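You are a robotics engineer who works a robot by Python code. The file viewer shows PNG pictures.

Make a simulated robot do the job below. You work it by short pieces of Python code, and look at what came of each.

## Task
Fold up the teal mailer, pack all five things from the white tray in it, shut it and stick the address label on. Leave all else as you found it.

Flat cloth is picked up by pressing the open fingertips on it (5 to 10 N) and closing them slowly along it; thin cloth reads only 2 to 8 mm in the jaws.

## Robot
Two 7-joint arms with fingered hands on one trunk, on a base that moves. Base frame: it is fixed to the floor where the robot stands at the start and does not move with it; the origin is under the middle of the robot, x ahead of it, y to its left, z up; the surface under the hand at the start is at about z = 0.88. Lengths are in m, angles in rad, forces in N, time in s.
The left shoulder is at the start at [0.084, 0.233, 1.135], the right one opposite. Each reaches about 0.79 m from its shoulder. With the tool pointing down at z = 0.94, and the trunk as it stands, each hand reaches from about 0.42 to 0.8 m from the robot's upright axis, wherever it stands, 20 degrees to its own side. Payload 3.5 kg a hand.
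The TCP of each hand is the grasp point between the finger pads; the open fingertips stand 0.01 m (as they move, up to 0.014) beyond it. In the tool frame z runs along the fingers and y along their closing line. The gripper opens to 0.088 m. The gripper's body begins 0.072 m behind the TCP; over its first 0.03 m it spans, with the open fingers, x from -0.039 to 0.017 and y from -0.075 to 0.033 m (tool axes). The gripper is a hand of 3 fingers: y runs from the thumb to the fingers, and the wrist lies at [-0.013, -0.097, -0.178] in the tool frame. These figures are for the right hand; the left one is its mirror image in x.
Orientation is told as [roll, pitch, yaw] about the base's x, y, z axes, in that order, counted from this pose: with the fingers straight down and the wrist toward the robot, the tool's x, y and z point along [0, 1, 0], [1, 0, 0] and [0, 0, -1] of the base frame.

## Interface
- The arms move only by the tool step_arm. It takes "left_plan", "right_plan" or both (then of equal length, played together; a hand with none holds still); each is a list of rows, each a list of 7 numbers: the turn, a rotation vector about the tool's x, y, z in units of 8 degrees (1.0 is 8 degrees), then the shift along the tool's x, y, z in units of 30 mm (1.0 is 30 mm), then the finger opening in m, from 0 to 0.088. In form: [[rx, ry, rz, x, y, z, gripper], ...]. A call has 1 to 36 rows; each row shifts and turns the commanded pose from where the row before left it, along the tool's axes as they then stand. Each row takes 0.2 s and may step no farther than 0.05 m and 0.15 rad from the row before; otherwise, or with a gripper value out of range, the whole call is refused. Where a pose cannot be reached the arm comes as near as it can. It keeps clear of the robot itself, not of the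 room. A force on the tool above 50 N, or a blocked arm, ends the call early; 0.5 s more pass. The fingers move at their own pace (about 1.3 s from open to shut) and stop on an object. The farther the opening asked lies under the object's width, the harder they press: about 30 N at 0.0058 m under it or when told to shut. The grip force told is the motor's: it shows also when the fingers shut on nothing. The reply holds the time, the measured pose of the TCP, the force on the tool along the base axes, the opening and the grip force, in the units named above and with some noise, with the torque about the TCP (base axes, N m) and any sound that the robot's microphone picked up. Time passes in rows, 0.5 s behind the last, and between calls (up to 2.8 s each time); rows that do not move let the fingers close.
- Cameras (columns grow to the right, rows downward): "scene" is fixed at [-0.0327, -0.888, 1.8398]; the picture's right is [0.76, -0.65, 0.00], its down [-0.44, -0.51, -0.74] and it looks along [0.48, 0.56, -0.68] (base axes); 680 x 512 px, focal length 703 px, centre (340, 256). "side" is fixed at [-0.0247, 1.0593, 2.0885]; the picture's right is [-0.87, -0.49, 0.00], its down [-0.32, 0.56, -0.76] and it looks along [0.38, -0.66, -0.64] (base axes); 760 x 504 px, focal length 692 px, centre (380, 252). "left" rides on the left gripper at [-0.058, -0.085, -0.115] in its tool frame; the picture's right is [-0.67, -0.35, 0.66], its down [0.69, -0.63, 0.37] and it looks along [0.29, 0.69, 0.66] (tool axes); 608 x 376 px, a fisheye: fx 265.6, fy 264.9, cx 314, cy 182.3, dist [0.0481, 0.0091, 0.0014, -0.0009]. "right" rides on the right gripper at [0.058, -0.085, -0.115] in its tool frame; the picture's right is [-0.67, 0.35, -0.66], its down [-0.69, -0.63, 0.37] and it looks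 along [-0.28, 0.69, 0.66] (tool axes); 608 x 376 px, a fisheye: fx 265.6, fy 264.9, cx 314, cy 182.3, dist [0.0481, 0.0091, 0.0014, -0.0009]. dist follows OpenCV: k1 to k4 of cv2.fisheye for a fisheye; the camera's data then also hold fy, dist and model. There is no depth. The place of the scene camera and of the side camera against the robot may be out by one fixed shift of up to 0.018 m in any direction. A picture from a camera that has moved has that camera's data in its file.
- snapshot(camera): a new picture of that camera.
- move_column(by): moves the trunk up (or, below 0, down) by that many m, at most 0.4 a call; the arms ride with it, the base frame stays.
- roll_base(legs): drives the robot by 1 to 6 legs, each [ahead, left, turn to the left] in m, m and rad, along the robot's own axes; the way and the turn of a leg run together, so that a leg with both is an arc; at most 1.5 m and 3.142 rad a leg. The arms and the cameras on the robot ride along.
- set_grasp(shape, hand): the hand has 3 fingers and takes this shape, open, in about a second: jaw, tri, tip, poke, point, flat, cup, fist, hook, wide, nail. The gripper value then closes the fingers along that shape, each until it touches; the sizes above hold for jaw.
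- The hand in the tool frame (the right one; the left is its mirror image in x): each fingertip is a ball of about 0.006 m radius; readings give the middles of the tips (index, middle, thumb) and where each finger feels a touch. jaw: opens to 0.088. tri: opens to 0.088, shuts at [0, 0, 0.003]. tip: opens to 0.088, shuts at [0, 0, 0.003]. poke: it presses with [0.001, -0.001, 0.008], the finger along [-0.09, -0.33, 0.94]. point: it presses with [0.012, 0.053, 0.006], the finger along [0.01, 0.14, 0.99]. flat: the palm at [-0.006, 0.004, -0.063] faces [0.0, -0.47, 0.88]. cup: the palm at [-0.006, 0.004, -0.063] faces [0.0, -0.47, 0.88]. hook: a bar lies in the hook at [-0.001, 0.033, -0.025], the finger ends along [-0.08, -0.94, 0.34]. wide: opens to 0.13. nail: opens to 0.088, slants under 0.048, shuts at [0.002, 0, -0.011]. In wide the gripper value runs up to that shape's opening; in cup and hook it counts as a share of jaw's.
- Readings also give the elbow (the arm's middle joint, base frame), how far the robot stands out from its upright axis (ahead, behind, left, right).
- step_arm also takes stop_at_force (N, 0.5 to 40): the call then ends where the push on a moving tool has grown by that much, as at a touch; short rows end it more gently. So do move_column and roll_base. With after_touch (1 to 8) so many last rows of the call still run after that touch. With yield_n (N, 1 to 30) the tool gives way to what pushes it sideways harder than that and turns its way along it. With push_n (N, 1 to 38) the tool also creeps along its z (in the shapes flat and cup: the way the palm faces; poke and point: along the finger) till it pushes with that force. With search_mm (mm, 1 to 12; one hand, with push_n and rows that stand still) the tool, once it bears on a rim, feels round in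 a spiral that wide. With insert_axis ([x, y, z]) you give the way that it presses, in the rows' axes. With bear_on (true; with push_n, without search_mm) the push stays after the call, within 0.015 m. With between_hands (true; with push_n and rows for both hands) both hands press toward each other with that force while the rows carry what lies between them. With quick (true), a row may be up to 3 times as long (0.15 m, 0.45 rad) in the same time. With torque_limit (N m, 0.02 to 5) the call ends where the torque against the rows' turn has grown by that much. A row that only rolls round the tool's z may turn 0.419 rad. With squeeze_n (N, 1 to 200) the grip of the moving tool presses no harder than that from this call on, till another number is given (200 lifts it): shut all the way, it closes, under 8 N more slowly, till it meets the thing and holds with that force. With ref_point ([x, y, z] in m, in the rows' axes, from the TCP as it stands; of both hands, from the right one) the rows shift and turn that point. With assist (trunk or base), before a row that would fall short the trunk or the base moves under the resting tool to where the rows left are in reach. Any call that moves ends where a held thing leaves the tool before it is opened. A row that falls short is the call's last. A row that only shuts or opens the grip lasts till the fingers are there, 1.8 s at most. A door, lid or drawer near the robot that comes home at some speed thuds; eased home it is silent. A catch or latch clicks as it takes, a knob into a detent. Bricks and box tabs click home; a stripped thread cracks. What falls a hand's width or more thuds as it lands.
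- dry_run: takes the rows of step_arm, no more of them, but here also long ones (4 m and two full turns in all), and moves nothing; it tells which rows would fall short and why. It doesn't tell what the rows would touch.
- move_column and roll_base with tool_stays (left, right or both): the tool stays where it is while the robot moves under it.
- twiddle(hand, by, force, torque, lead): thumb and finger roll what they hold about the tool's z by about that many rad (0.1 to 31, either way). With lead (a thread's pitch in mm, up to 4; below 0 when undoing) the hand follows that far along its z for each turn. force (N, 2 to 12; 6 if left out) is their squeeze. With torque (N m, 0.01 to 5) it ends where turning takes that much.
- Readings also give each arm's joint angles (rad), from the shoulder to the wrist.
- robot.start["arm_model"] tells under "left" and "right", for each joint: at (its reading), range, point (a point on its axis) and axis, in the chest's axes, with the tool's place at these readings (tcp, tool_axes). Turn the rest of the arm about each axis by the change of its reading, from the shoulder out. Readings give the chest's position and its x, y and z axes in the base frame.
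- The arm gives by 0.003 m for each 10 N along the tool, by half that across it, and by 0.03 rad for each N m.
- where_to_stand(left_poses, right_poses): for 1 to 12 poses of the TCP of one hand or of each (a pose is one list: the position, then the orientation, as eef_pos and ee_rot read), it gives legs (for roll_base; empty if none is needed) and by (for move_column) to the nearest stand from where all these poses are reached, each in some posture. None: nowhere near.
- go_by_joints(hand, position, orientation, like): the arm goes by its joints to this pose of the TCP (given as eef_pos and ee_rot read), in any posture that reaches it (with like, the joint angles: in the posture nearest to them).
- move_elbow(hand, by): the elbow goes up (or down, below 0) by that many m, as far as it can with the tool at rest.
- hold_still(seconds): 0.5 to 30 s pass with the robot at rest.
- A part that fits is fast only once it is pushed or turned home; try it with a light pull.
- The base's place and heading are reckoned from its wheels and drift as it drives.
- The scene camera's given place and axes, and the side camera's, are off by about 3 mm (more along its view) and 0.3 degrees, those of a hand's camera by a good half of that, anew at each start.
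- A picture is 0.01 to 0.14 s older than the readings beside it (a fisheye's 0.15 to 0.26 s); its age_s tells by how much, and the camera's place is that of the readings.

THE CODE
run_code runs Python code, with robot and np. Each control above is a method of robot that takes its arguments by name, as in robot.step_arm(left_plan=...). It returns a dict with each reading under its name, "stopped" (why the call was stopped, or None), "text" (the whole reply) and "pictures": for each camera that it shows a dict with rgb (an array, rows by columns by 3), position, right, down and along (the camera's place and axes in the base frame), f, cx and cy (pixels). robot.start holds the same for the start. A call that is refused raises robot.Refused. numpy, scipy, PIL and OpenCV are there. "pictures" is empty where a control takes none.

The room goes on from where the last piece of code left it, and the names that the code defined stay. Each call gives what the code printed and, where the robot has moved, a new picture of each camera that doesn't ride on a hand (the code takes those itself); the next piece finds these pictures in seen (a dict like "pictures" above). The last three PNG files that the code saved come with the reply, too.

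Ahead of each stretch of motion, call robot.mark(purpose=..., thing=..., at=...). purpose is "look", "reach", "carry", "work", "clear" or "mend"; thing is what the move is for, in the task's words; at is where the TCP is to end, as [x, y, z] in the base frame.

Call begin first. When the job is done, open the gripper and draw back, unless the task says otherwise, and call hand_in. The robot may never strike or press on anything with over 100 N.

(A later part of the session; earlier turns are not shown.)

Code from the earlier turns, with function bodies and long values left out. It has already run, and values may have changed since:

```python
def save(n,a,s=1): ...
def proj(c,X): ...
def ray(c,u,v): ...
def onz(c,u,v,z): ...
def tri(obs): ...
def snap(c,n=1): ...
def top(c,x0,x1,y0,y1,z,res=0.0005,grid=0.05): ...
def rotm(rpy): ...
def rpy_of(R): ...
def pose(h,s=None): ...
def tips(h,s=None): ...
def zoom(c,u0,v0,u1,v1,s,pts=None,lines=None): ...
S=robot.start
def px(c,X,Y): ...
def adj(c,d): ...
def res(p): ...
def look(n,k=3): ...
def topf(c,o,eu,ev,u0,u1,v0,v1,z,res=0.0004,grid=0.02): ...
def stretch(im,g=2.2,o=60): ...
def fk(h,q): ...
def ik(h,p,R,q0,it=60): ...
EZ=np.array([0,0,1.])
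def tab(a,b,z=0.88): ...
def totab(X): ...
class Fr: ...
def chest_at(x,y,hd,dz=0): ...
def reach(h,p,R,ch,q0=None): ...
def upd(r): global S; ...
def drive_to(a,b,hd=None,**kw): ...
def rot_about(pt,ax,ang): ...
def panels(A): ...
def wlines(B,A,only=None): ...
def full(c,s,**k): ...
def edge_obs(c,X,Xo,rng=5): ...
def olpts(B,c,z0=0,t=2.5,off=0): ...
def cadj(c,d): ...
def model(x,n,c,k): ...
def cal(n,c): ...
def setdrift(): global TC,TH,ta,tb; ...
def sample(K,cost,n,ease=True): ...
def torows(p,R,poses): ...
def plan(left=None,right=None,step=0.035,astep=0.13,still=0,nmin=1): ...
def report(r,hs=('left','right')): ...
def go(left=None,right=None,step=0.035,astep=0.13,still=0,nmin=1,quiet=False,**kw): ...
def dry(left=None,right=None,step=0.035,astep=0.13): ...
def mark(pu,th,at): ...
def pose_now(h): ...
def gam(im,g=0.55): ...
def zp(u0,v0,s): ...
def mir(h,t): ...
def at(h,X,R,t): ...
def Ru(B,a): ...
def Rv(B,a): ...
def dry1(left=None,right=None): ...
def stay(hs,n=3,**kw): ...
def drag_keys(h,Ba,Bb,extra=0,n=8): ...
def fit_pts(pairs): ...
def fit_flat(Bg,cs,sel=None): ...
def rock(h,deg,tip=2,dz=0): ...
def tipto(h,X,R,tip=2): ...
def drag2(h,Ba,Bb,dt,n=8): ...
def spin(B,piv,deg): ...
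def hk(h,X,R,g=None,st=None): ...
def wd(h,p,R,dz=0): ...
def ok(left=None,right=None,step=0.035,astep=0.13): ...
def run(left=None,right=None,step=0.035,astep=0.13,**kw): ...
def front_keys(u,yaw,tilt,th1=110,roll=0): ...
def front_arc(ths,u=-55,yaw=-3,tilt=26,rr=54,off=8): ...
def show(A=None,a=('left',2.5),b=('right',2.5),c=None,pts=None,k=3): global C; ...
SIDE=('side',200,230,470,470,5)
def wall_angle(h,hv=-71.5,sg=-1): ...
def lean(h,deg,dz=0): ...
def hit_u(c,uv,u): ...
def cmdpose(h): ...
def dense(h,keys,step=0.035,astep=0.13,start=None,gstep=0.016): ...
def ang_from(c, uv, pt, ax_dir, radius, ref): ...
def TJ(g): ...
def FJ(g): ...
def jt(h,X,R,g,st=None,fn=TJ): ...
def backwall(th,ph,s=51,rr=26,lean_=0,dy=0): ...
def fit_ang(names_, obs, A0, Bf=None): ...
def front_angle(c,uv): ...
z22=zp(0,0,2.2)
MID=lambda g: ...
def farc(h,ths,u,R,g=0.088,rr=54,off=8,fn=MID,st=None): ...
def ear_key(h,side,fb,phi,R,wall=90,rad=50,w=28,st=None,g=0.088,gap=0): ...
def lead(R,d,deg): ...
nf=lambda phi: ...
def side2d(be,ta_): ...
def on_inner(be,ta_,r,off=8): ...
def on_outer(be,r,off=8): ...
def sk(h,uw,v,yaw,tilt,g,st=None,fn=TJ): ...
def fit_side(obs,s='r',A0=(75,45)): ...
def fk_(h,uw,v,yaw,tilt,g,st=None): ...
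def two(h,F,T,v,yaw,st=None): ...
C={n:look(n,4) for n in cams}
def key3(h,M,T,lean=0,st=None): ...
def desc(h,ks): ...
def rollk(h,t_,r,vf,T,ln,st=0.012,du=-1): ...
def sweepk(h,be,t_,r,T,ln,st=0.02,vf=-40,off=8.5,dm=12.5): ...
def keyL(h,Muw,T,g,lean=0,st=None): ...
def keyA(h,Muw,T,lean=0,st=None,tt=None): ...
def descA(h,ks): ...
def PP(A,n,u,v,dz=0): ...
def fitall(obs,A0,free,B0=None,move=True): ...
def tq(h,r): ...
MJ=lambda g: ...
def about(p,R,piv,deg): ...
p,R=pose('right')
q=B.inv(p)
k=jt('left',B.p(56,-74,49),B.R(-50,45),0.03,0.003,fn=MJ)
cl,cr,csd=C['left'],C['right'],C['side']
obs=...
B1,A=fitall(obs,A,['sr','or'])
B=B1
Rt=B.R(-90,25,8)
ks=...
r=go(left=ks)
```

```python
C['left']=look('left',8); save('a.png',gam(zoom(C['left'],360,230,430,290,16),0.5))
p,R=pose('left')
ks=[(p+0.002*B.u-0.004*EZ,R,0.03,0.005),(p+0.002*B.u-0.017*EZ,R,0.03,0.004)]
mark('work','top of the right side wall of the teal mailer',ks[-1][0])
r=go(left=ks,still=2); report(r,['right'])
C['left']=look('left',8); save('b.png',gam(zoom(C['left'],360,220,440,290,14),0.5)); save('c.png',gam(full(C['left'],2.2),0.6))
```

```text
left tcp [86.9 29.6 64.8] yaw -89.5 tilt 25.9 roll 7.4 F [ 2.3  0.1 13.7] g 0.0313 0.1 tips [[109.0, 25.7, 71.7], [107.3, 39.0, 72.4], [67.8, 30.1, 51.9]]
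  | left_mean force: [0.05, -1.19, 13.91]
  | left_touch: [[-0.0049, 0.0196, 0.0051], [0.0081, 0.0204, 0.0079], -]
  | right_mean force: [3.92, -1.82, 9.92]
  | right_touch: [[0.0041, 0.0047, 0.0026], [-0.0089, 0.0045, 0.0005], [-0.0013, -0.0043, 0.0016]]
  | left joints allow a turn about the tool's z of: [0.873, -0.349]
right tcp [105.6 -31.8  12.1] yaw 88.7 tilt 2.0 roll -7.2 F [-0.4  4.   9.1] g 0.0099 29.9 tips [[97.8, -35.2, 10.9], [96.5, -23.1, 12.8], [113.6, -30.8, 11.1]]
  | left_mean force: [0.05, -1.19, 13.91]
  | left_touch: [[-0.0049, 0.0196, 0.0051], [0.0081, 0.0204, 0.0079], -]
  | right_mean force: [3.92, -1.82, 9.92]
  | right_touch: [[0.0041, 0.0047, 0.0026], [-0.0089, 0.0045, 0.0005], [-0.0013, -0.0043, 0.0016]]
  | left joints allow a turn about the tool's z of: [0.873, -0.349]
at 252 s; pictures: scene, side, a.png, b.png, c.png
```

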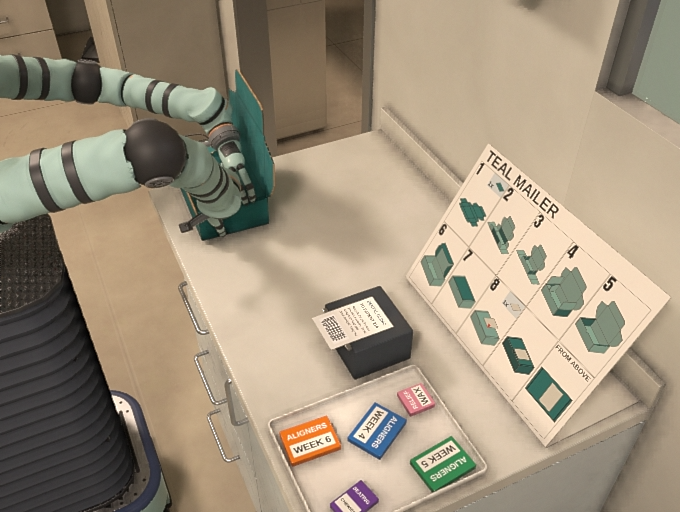

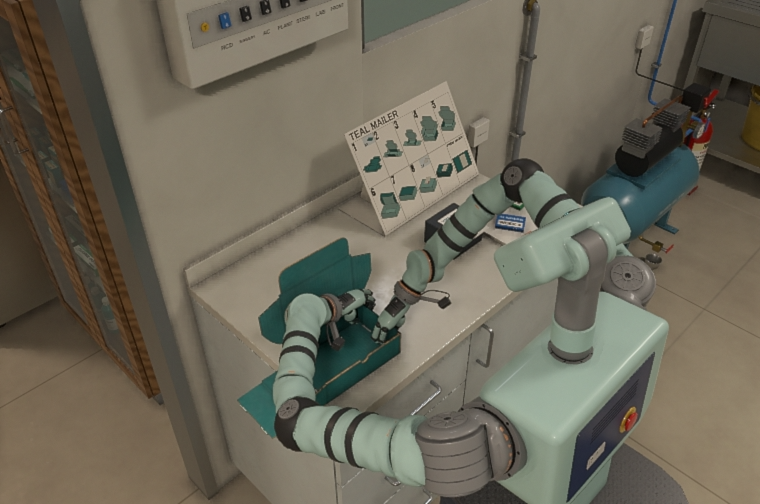

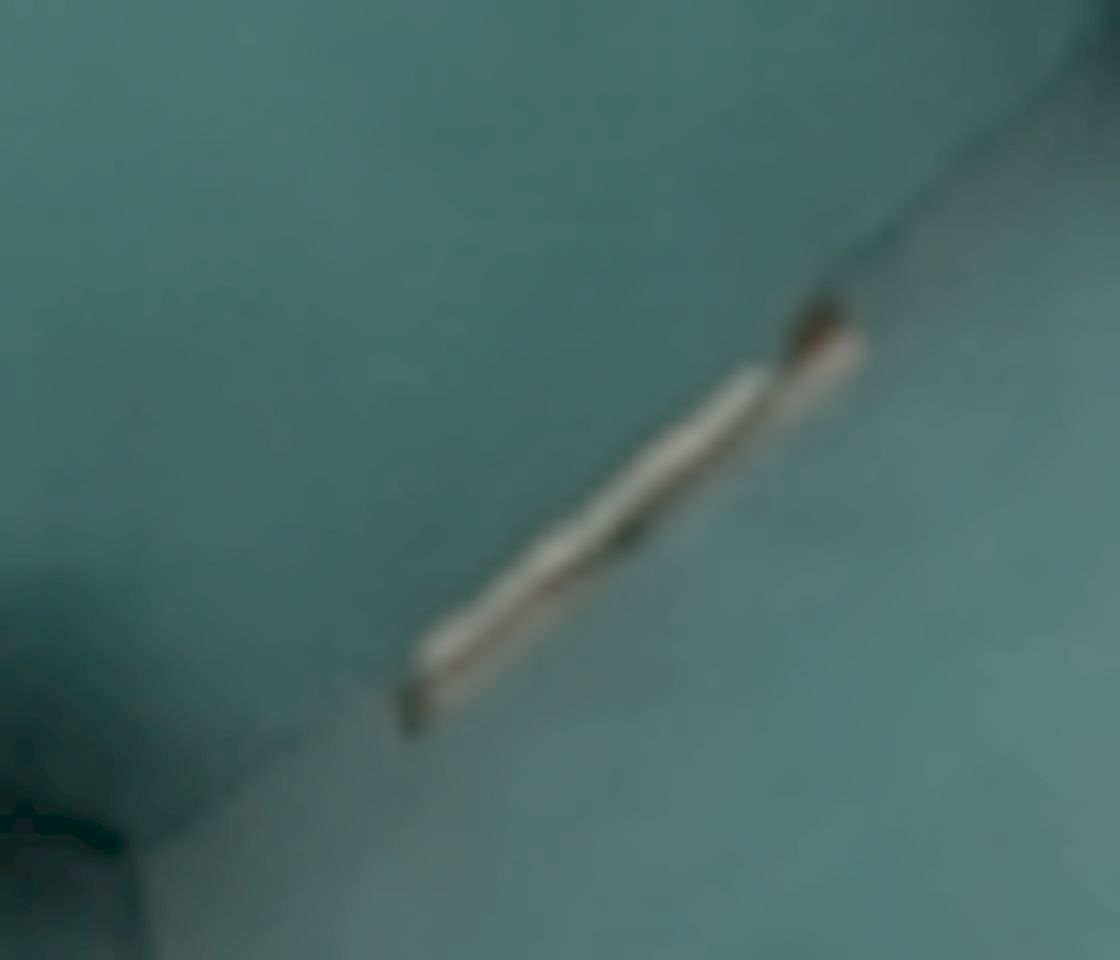

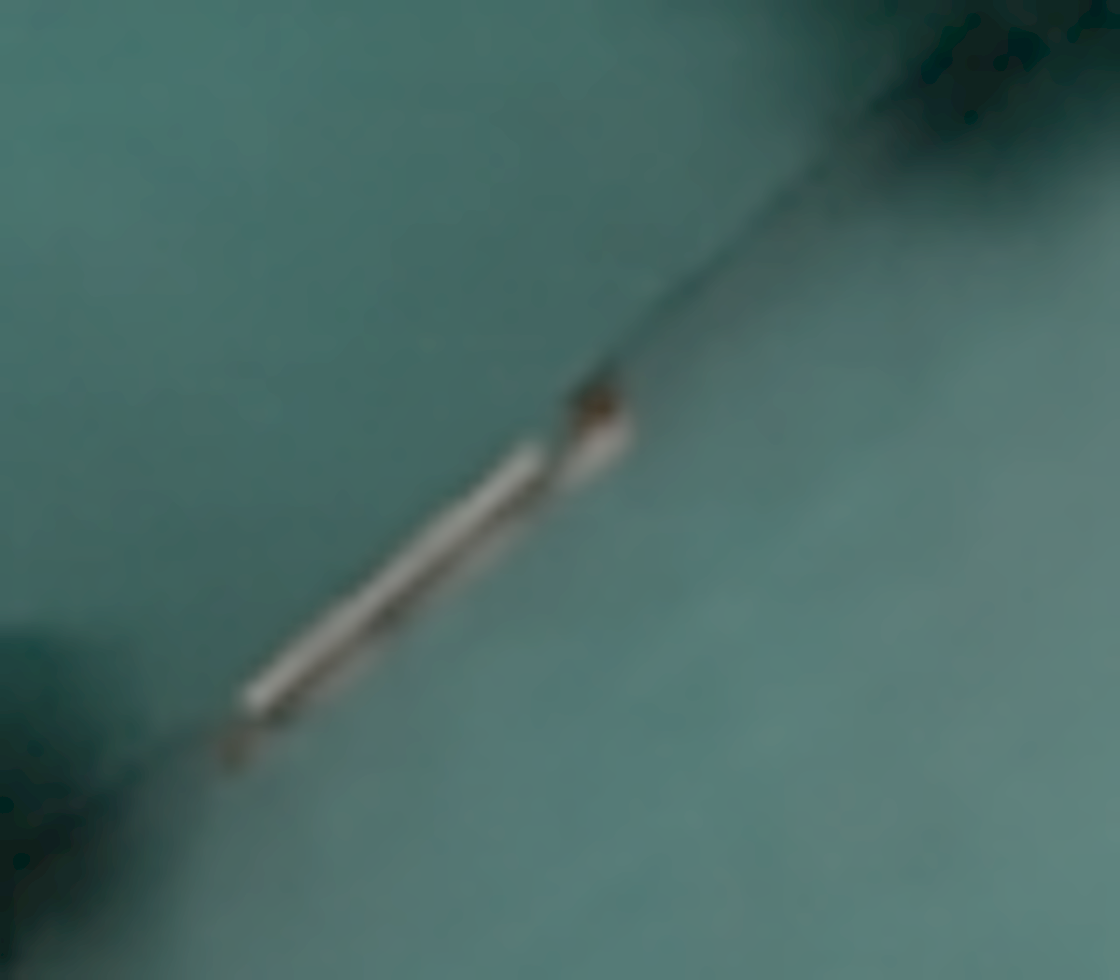

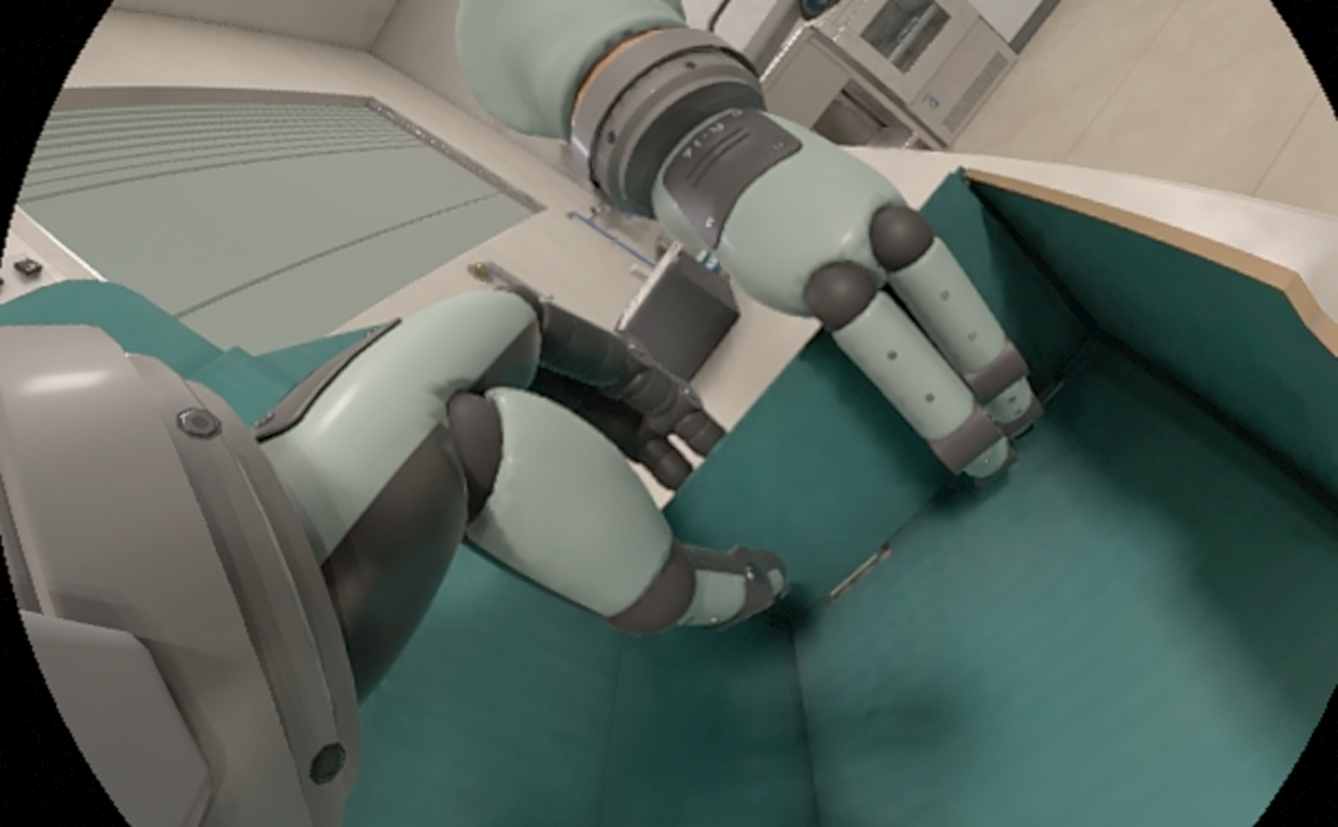

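```python
Rt=B.R(-89.5,22,7)
ks=[jt('left',B.p(105,32.5,76),Rt,0.03,0.008,fn=FJ),jt('left',B.p(99,32.5,77),Rt,0.03,0.006,fn=FJ),jt('left',B.p(98,32.5,70),Rt,0.03,0.004,fn=FJ),jt('left',B.p(96.5,32.5,63),Rt,0.03,0.004,fn=FJ)]
mark('work','top of the right side wall of the teal mailer',ks[-1][0])
r=run(left=ks,still=2); report(r,['right'])
C['left']=look('left',8); save('b.png',gam(zoom(C['left'],360,220,440,290,14),0.5)); save('c.png',gam(full(C['left'],2.2),0.6))
```

```text
left tcp [78.2 29.8 66. ] yaw -89.3 tilt 22.5 roll 6.9 F [10.6 -1.1 23.3] g 0.0312 0.0 tips [[100.7, 25.2, 70.2], [100.3, 39.3, 72.1], [58.3, 30.3, 54.3]]
  | left_mean force: [-2.43, -9.67, 22.92]
  | left_touch: [[-0.0055, 0.0203, 0.0047], [0.009, 0.0209, 0.0081], -]
  | right_mean force: [7.11, 3.51, 8.69]
  | right_touch: [[0.0049, 0.0059, 0.0032], [-0.0088, 0.0059, 0.0011], [-0.0009, -0.0042, 0.0017]]
  | left joints allow a turn about the tool's z of: [0.873, -0.349]
right tcp [104.1 -30.3  11.9] yaw 88.7 tilt 2.2 roll -7.2 F [-5.9  7.7  8.7] g 0.0104 29.6 tips [[95.7, -34.3, 11.3], [95.6, -22.5, 12.3], [110.5, -28.8, 10.3]]
  | left_mean force: [-2.43, -9.67, 22.92]
  | left_touch: [[-0.0055, 0.0203, 0.0047], [0.009, 0.0209, 0.0081], -]
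  | right_mean force: [7.11, 3.51, 8.69]
  | right_touch: [[0.0049, 0.0059, 0.0032], [-0.0088, 0.0059, 0.0011], [-0.0009, -0.0042, 0.0017]]
  | left joints allow a turn about the tool's z of: [0.873, -0.349]
at 254 s; pictures: scene, side, b.png, c.png
```

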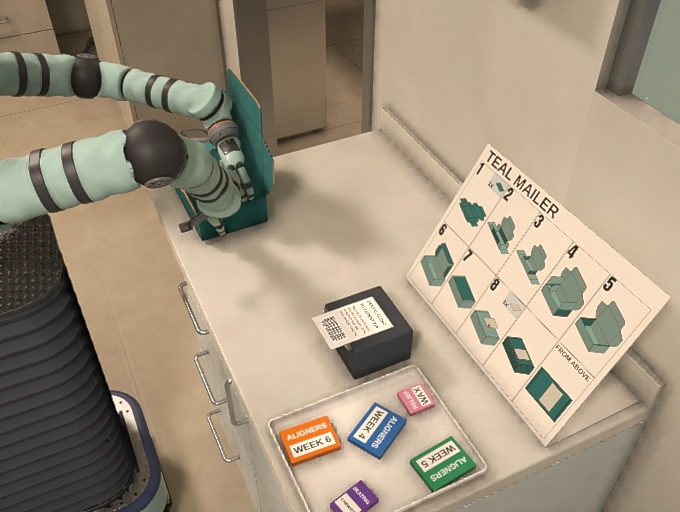

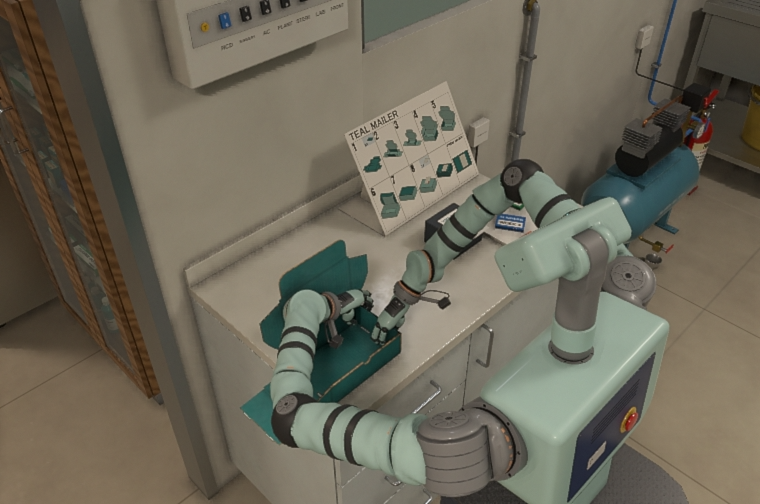

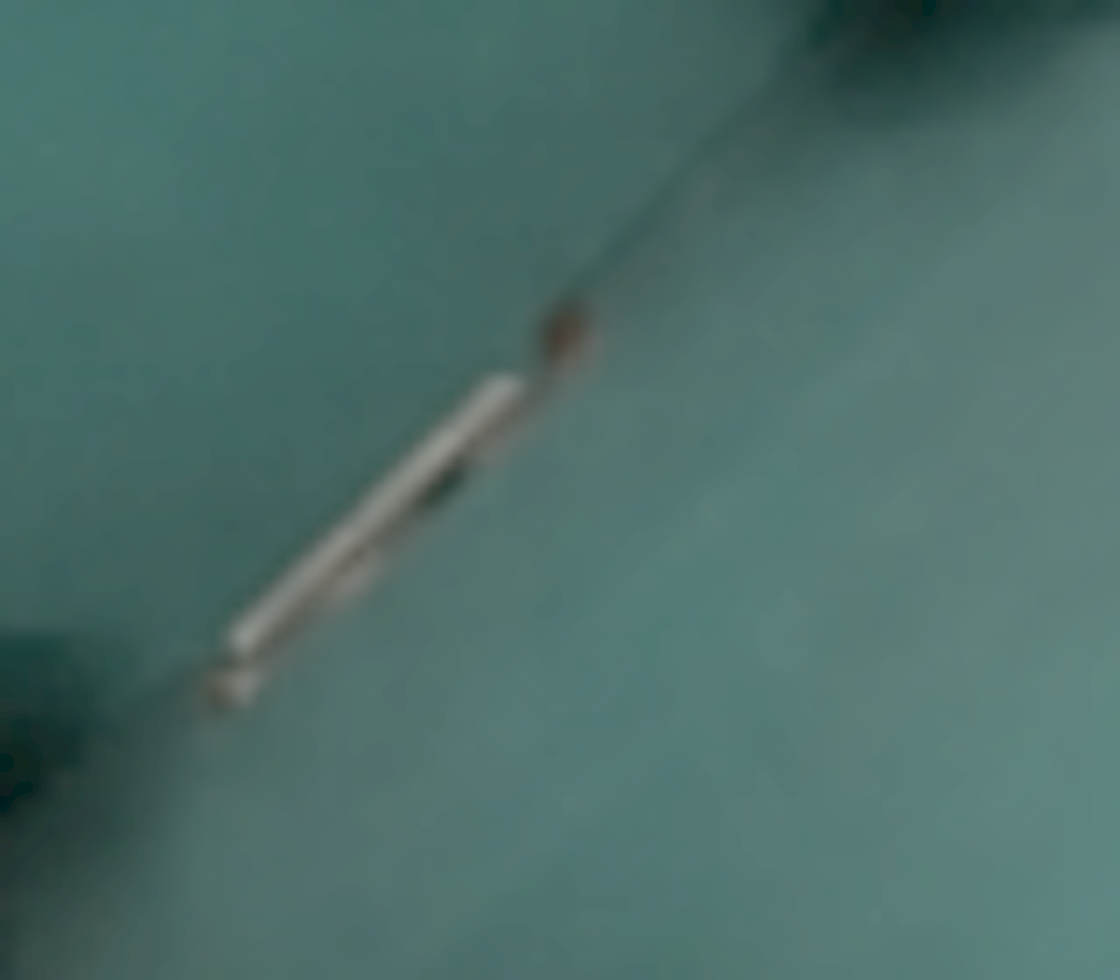

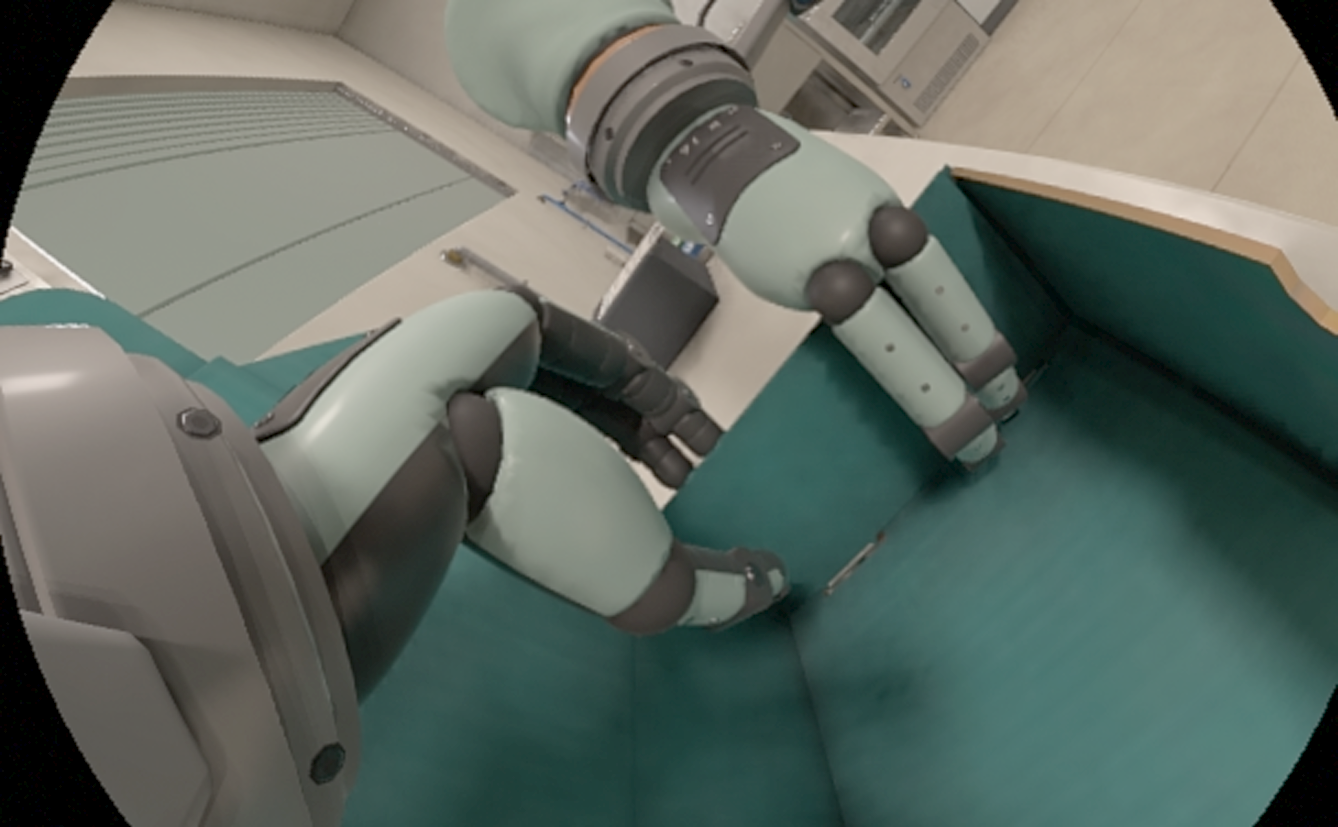

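```python
p,R=pose('left')
k=(p+0.010*EZ,R,0.03,0.01)
mark('mend','top of the right side wall of the teal mailer',k[0])
r=go(left=[k],still=1); report(r,['right'])
show(None,a=('left',2.2),b=('right',2.2),c=SIDE,k=5)
```

```text
left tcp [76.5 29.5 73. ] yaw -89.3 tilt 21.5 roll 6.7 F [ 4.  -1.3  6.1] g 0.0253 0.0 tips [[92.8, 23.7, 75.4], [92.0, 38.6, 78.4], [56.5, 29.9, 61.6]]
  | left_touch: [[-0.0089, 0.0164, 0.0088], -, -]
  | right_touch: [[0.0047, 0.0051, 0.0029], [-0.0091, 0.0067, 0.0012], [-0.0009, -0.0038, 0.0018]]
  | left joints allow a turn about the tool's z of: [1.047, -0.349]
right tcp [102.  -33.3  10.9] yaw 88.9 tilt 2.1 roll -7.1 F [-5.2  2.7  8. ] g 0.0102 30.7 tips [[93.0, -38.5, 9.3], [90.9, -25.2, 10.4], [108.5, -31.7, 9.4]]
  | left_touch: [[-0.0089, 0.0164, 0.0088], -, -]
  | right_touch: [[0.0047, 0.0051, 0.0029], [-0.0091, 0.0067, 0.0012], [-0.0009, -0.0038, 0.0018]]
  | left joints allow a turn about the tool's z of: [1.047, -0.349]
at 256 s; pictures: scene, side, a.png, b.png, c.png
```

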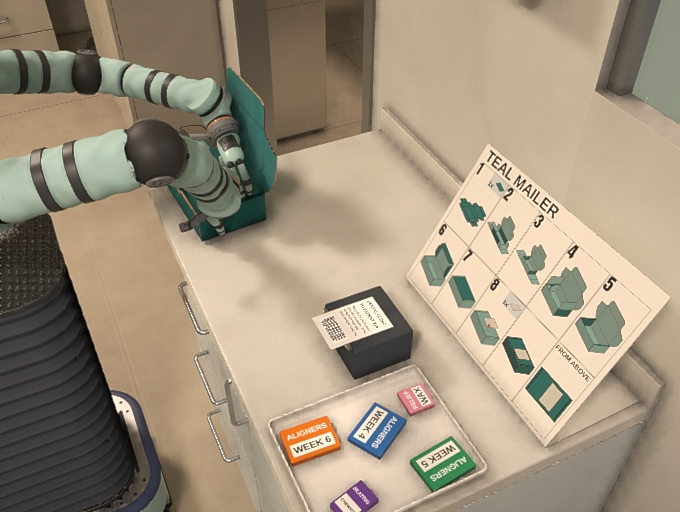

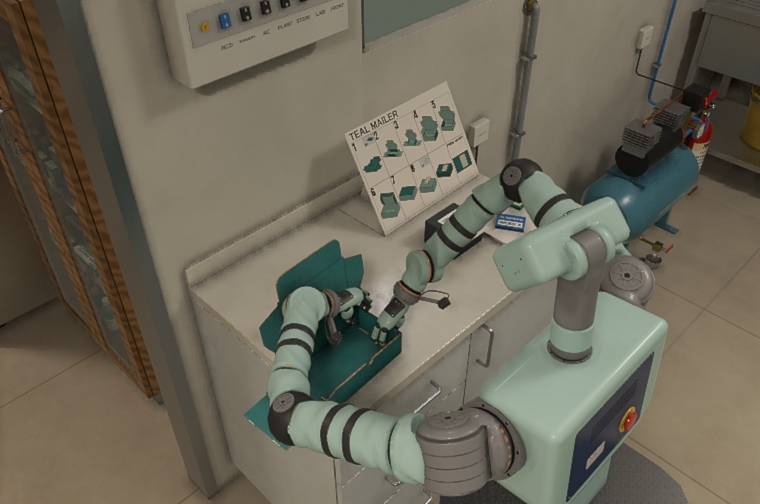

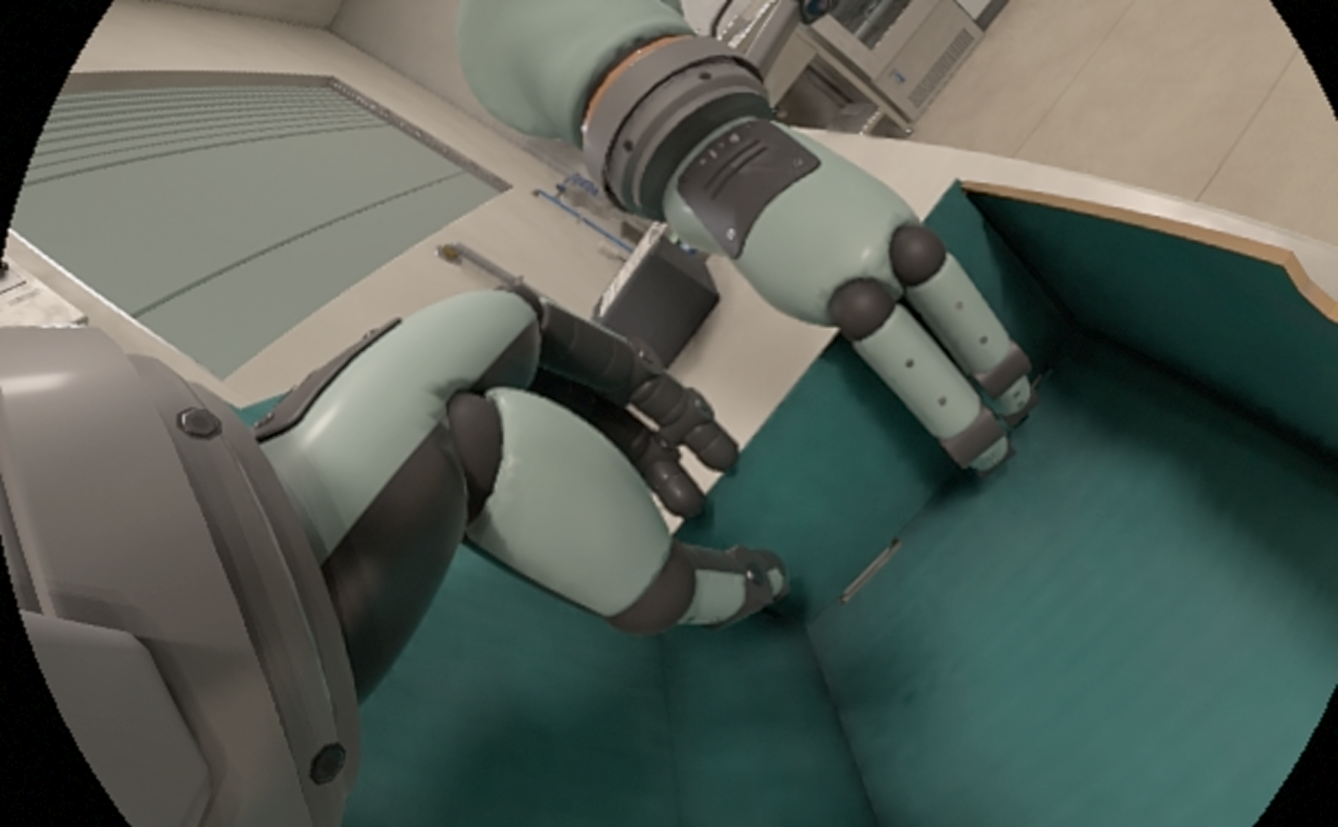

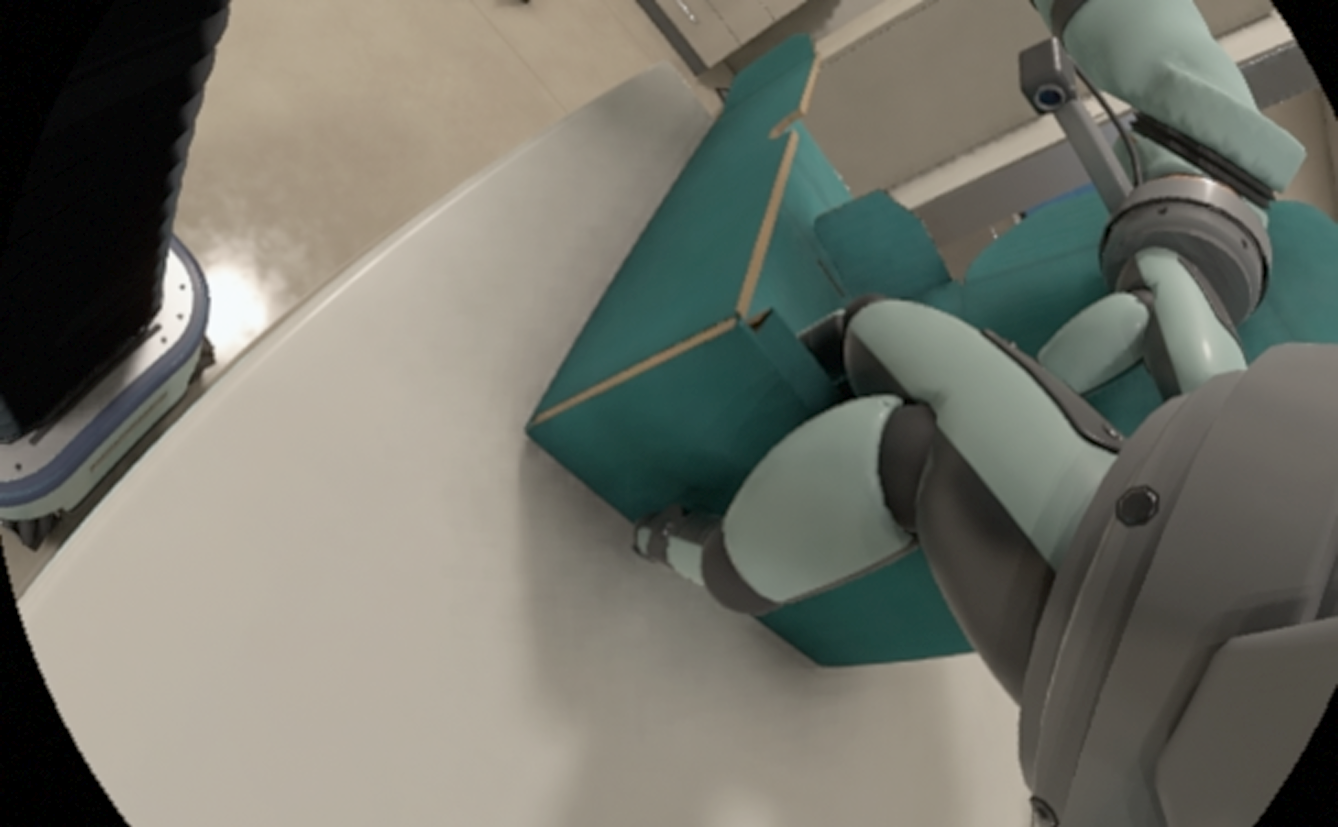

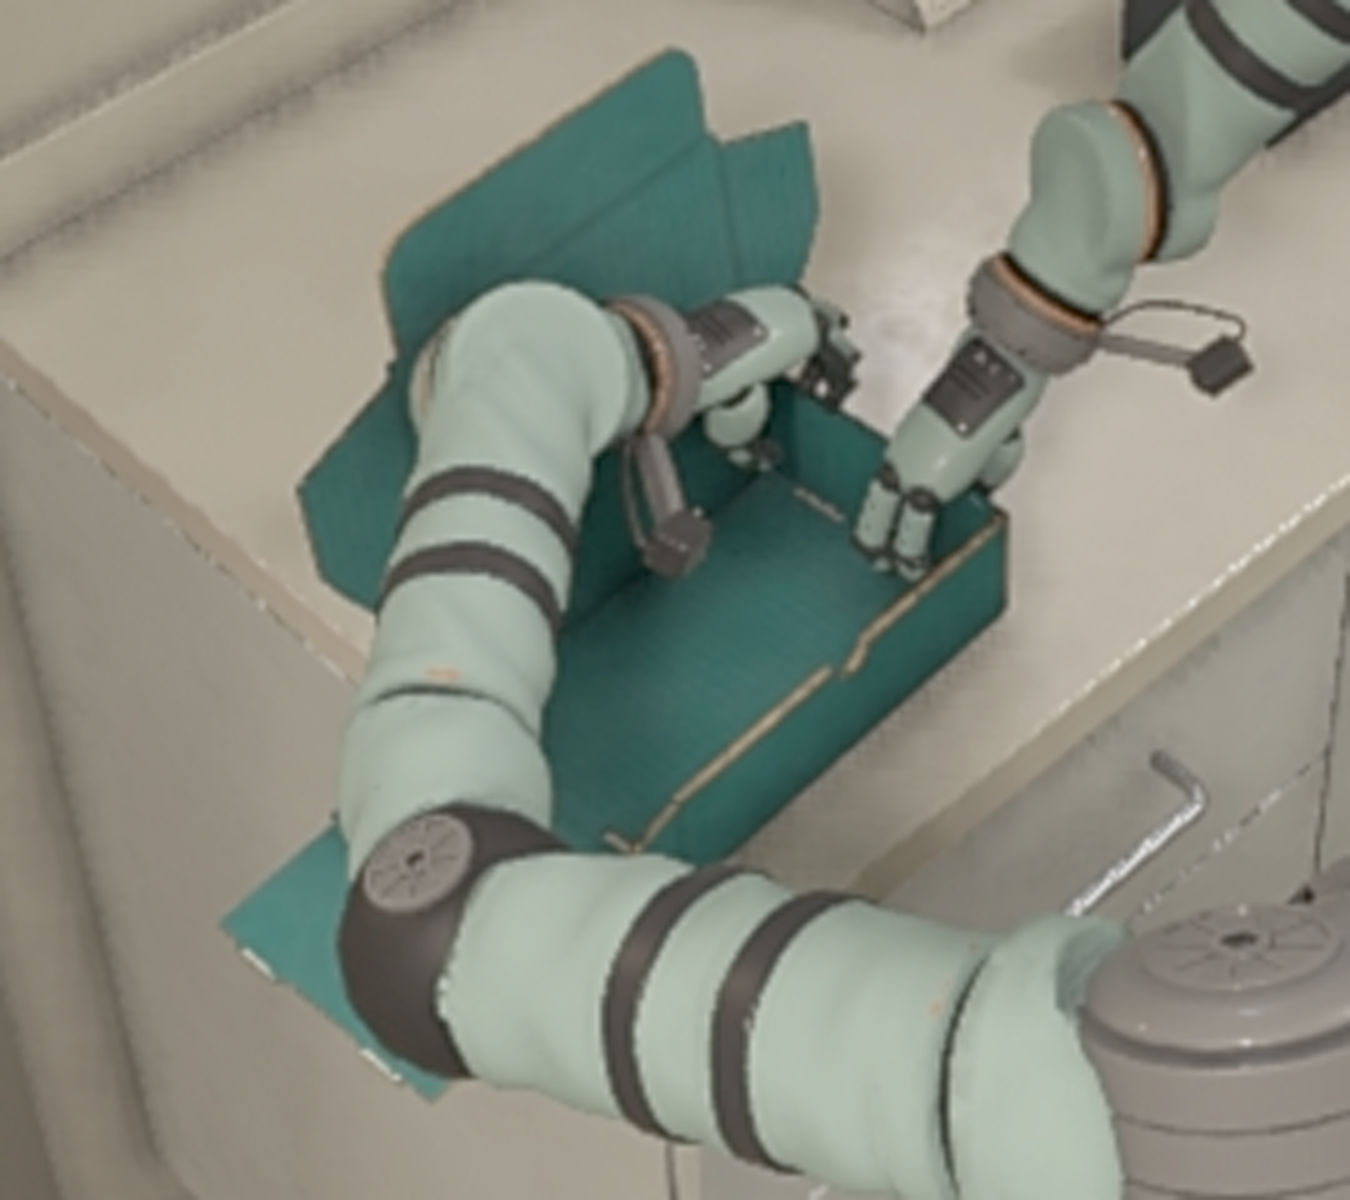

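```python
p,R=pose('left')
ks=[(p+0.003*B.u-0.015*EZ,R,0.03,0.004)]
mark('work','top of the right side wall of the teal mailer',ks[-1][0])
r=go(left=ks,still=2); report(r,['right'])
C['left']=look('left',8); save('b.png',gam(zoom(C['left'],360,220,440,290,14),0.5)); save('c.png',gam(full(C['left'],2.2),0.6))
```

```text
left tcp [78.9 29.9 66.1] yaw -89.5 tilt 22.2 roll 6.9 F [-0.6  0.3 17.4] g 0.0302 0.0 tips [[101.2, 25.7, 69.6], [99.3, 40.6, 72.8], [59.0, 30.4, 54.5]]
  | left_mean force: [-0.04, -0.19, 18.11]
  | left_touch: [[-0.0051, 0.0189, 0.005], [0.0068, 0.0194, 0.0078], -]
  | right_mean force: [5.21, 1.93, 8.71]
  | right_touch: [[0.0051, 0.005, 0.0016], [-0.0085, 0.0062, 0.0012], [-0.0007, -0.003, 0.0014]]
  | left joints allow a turn about the tool's z of: [0.873, -0.349]
right tcp [101.9 -33.7  10.7] yaw 88.9 tilt 1.9 roll -7.1 F [-4.   4.6  8.2] g 0.0103 30.4 tips [[95.1, -38.5, 9.4], [92.4, -25.5, 11.6], [108.4, -32.2, 9.2]]
  | left_mean force: [-0.04, -0.19, 18.11]
  | left_touch: [[-0.0051, 0.0189, 0.005], [0.0068, 0.0194, 0.0078], -]
  | right_mean force: [5.21, 1.93, 8.71]
  | right_touch: [[0.0051, 0.005, 0.0016], [-0.0085, 0.0062, 0.0012], [-0.0007, -0.003, 0.0014]]
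  | left joints allow a turn about the tool's z of: [0.873, -0.349]
at 257 s; pictures: scene, side, b.png, c.png
```

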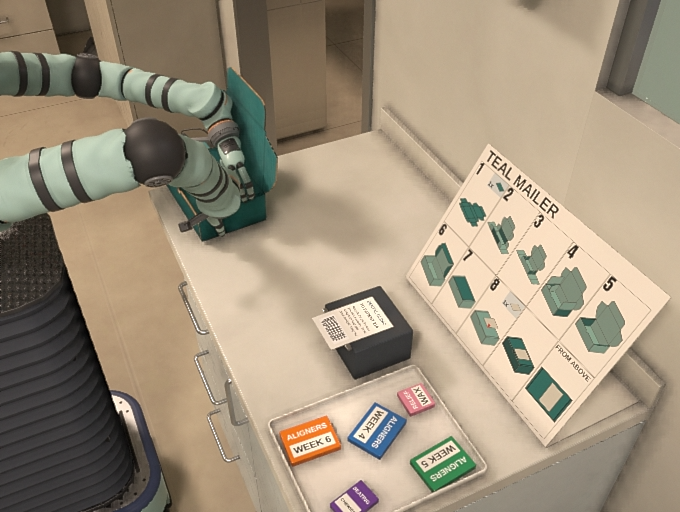

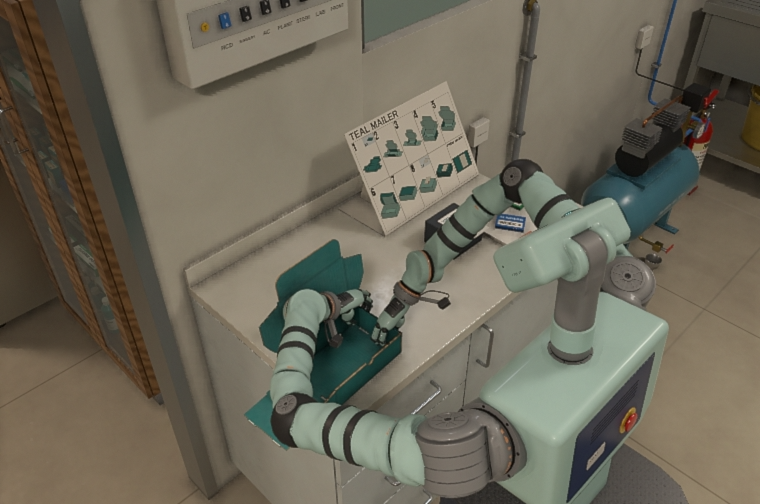

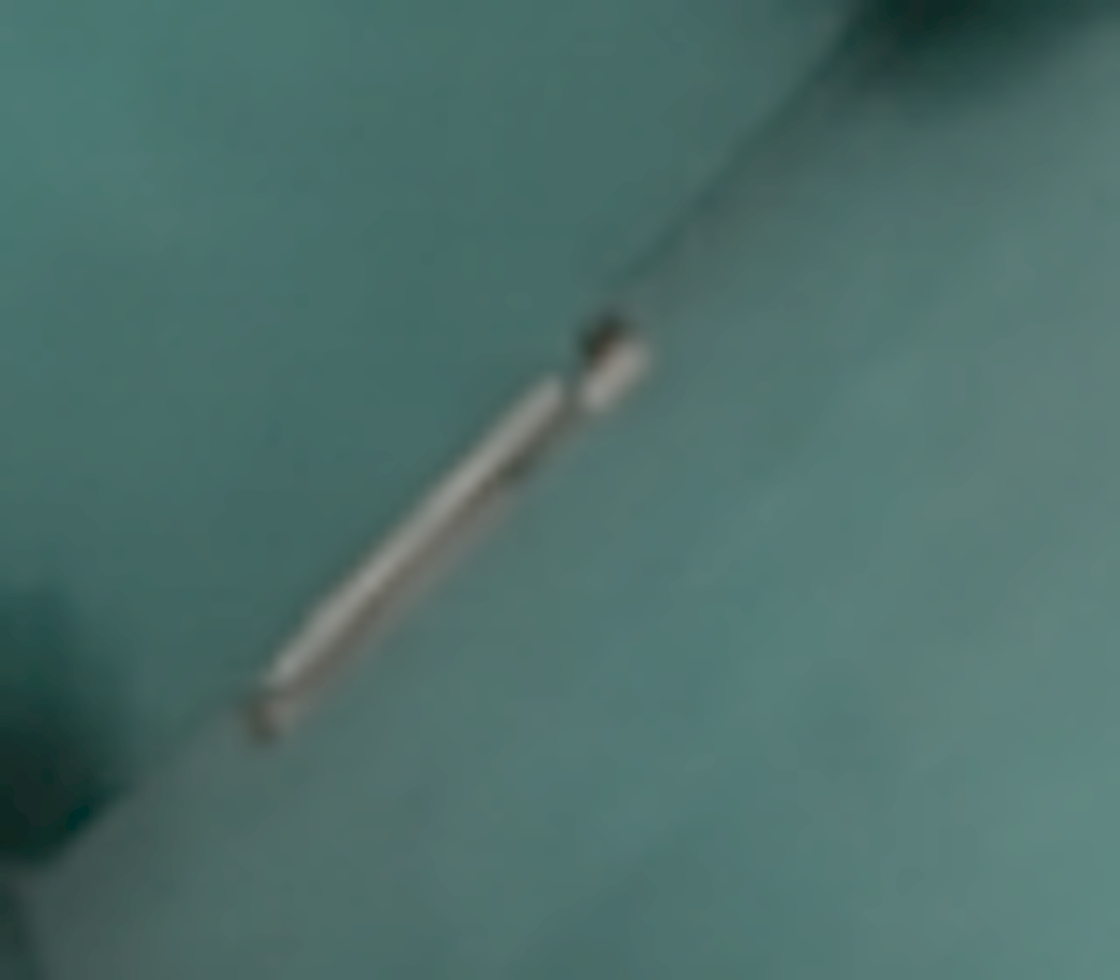

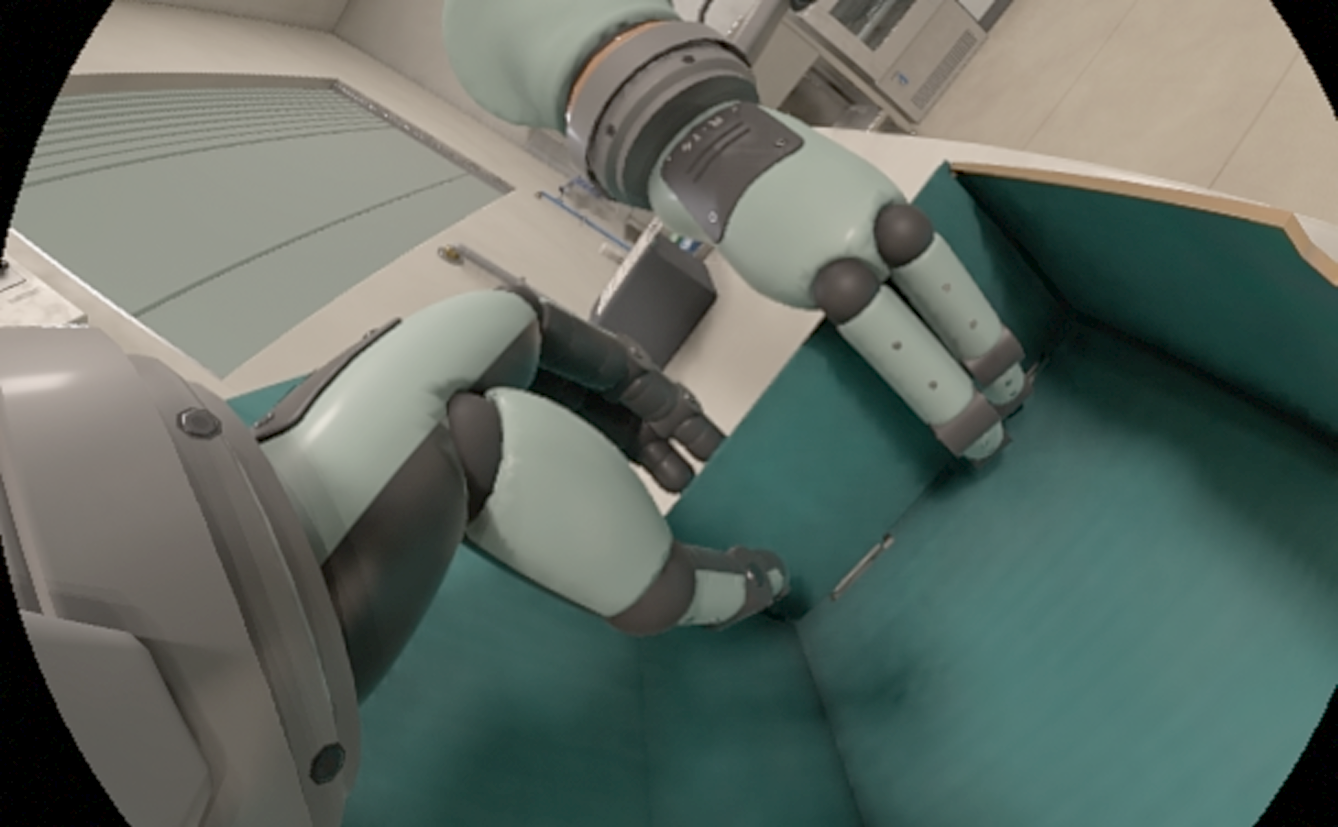

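```python
for n in ('right','side'): C[n]=look(n,5)
Xc=B.p(94.1,23.7,70)
cl,cr,csd=C['left'],C['right'],C['side']
save('a.png',gam(full(cr,2.2),0.6)); save('b.png',gam(zoom(csd,*SIDE[1:]),0.7))
```

```text
at 257 s; pictures: a.png, b.png
```

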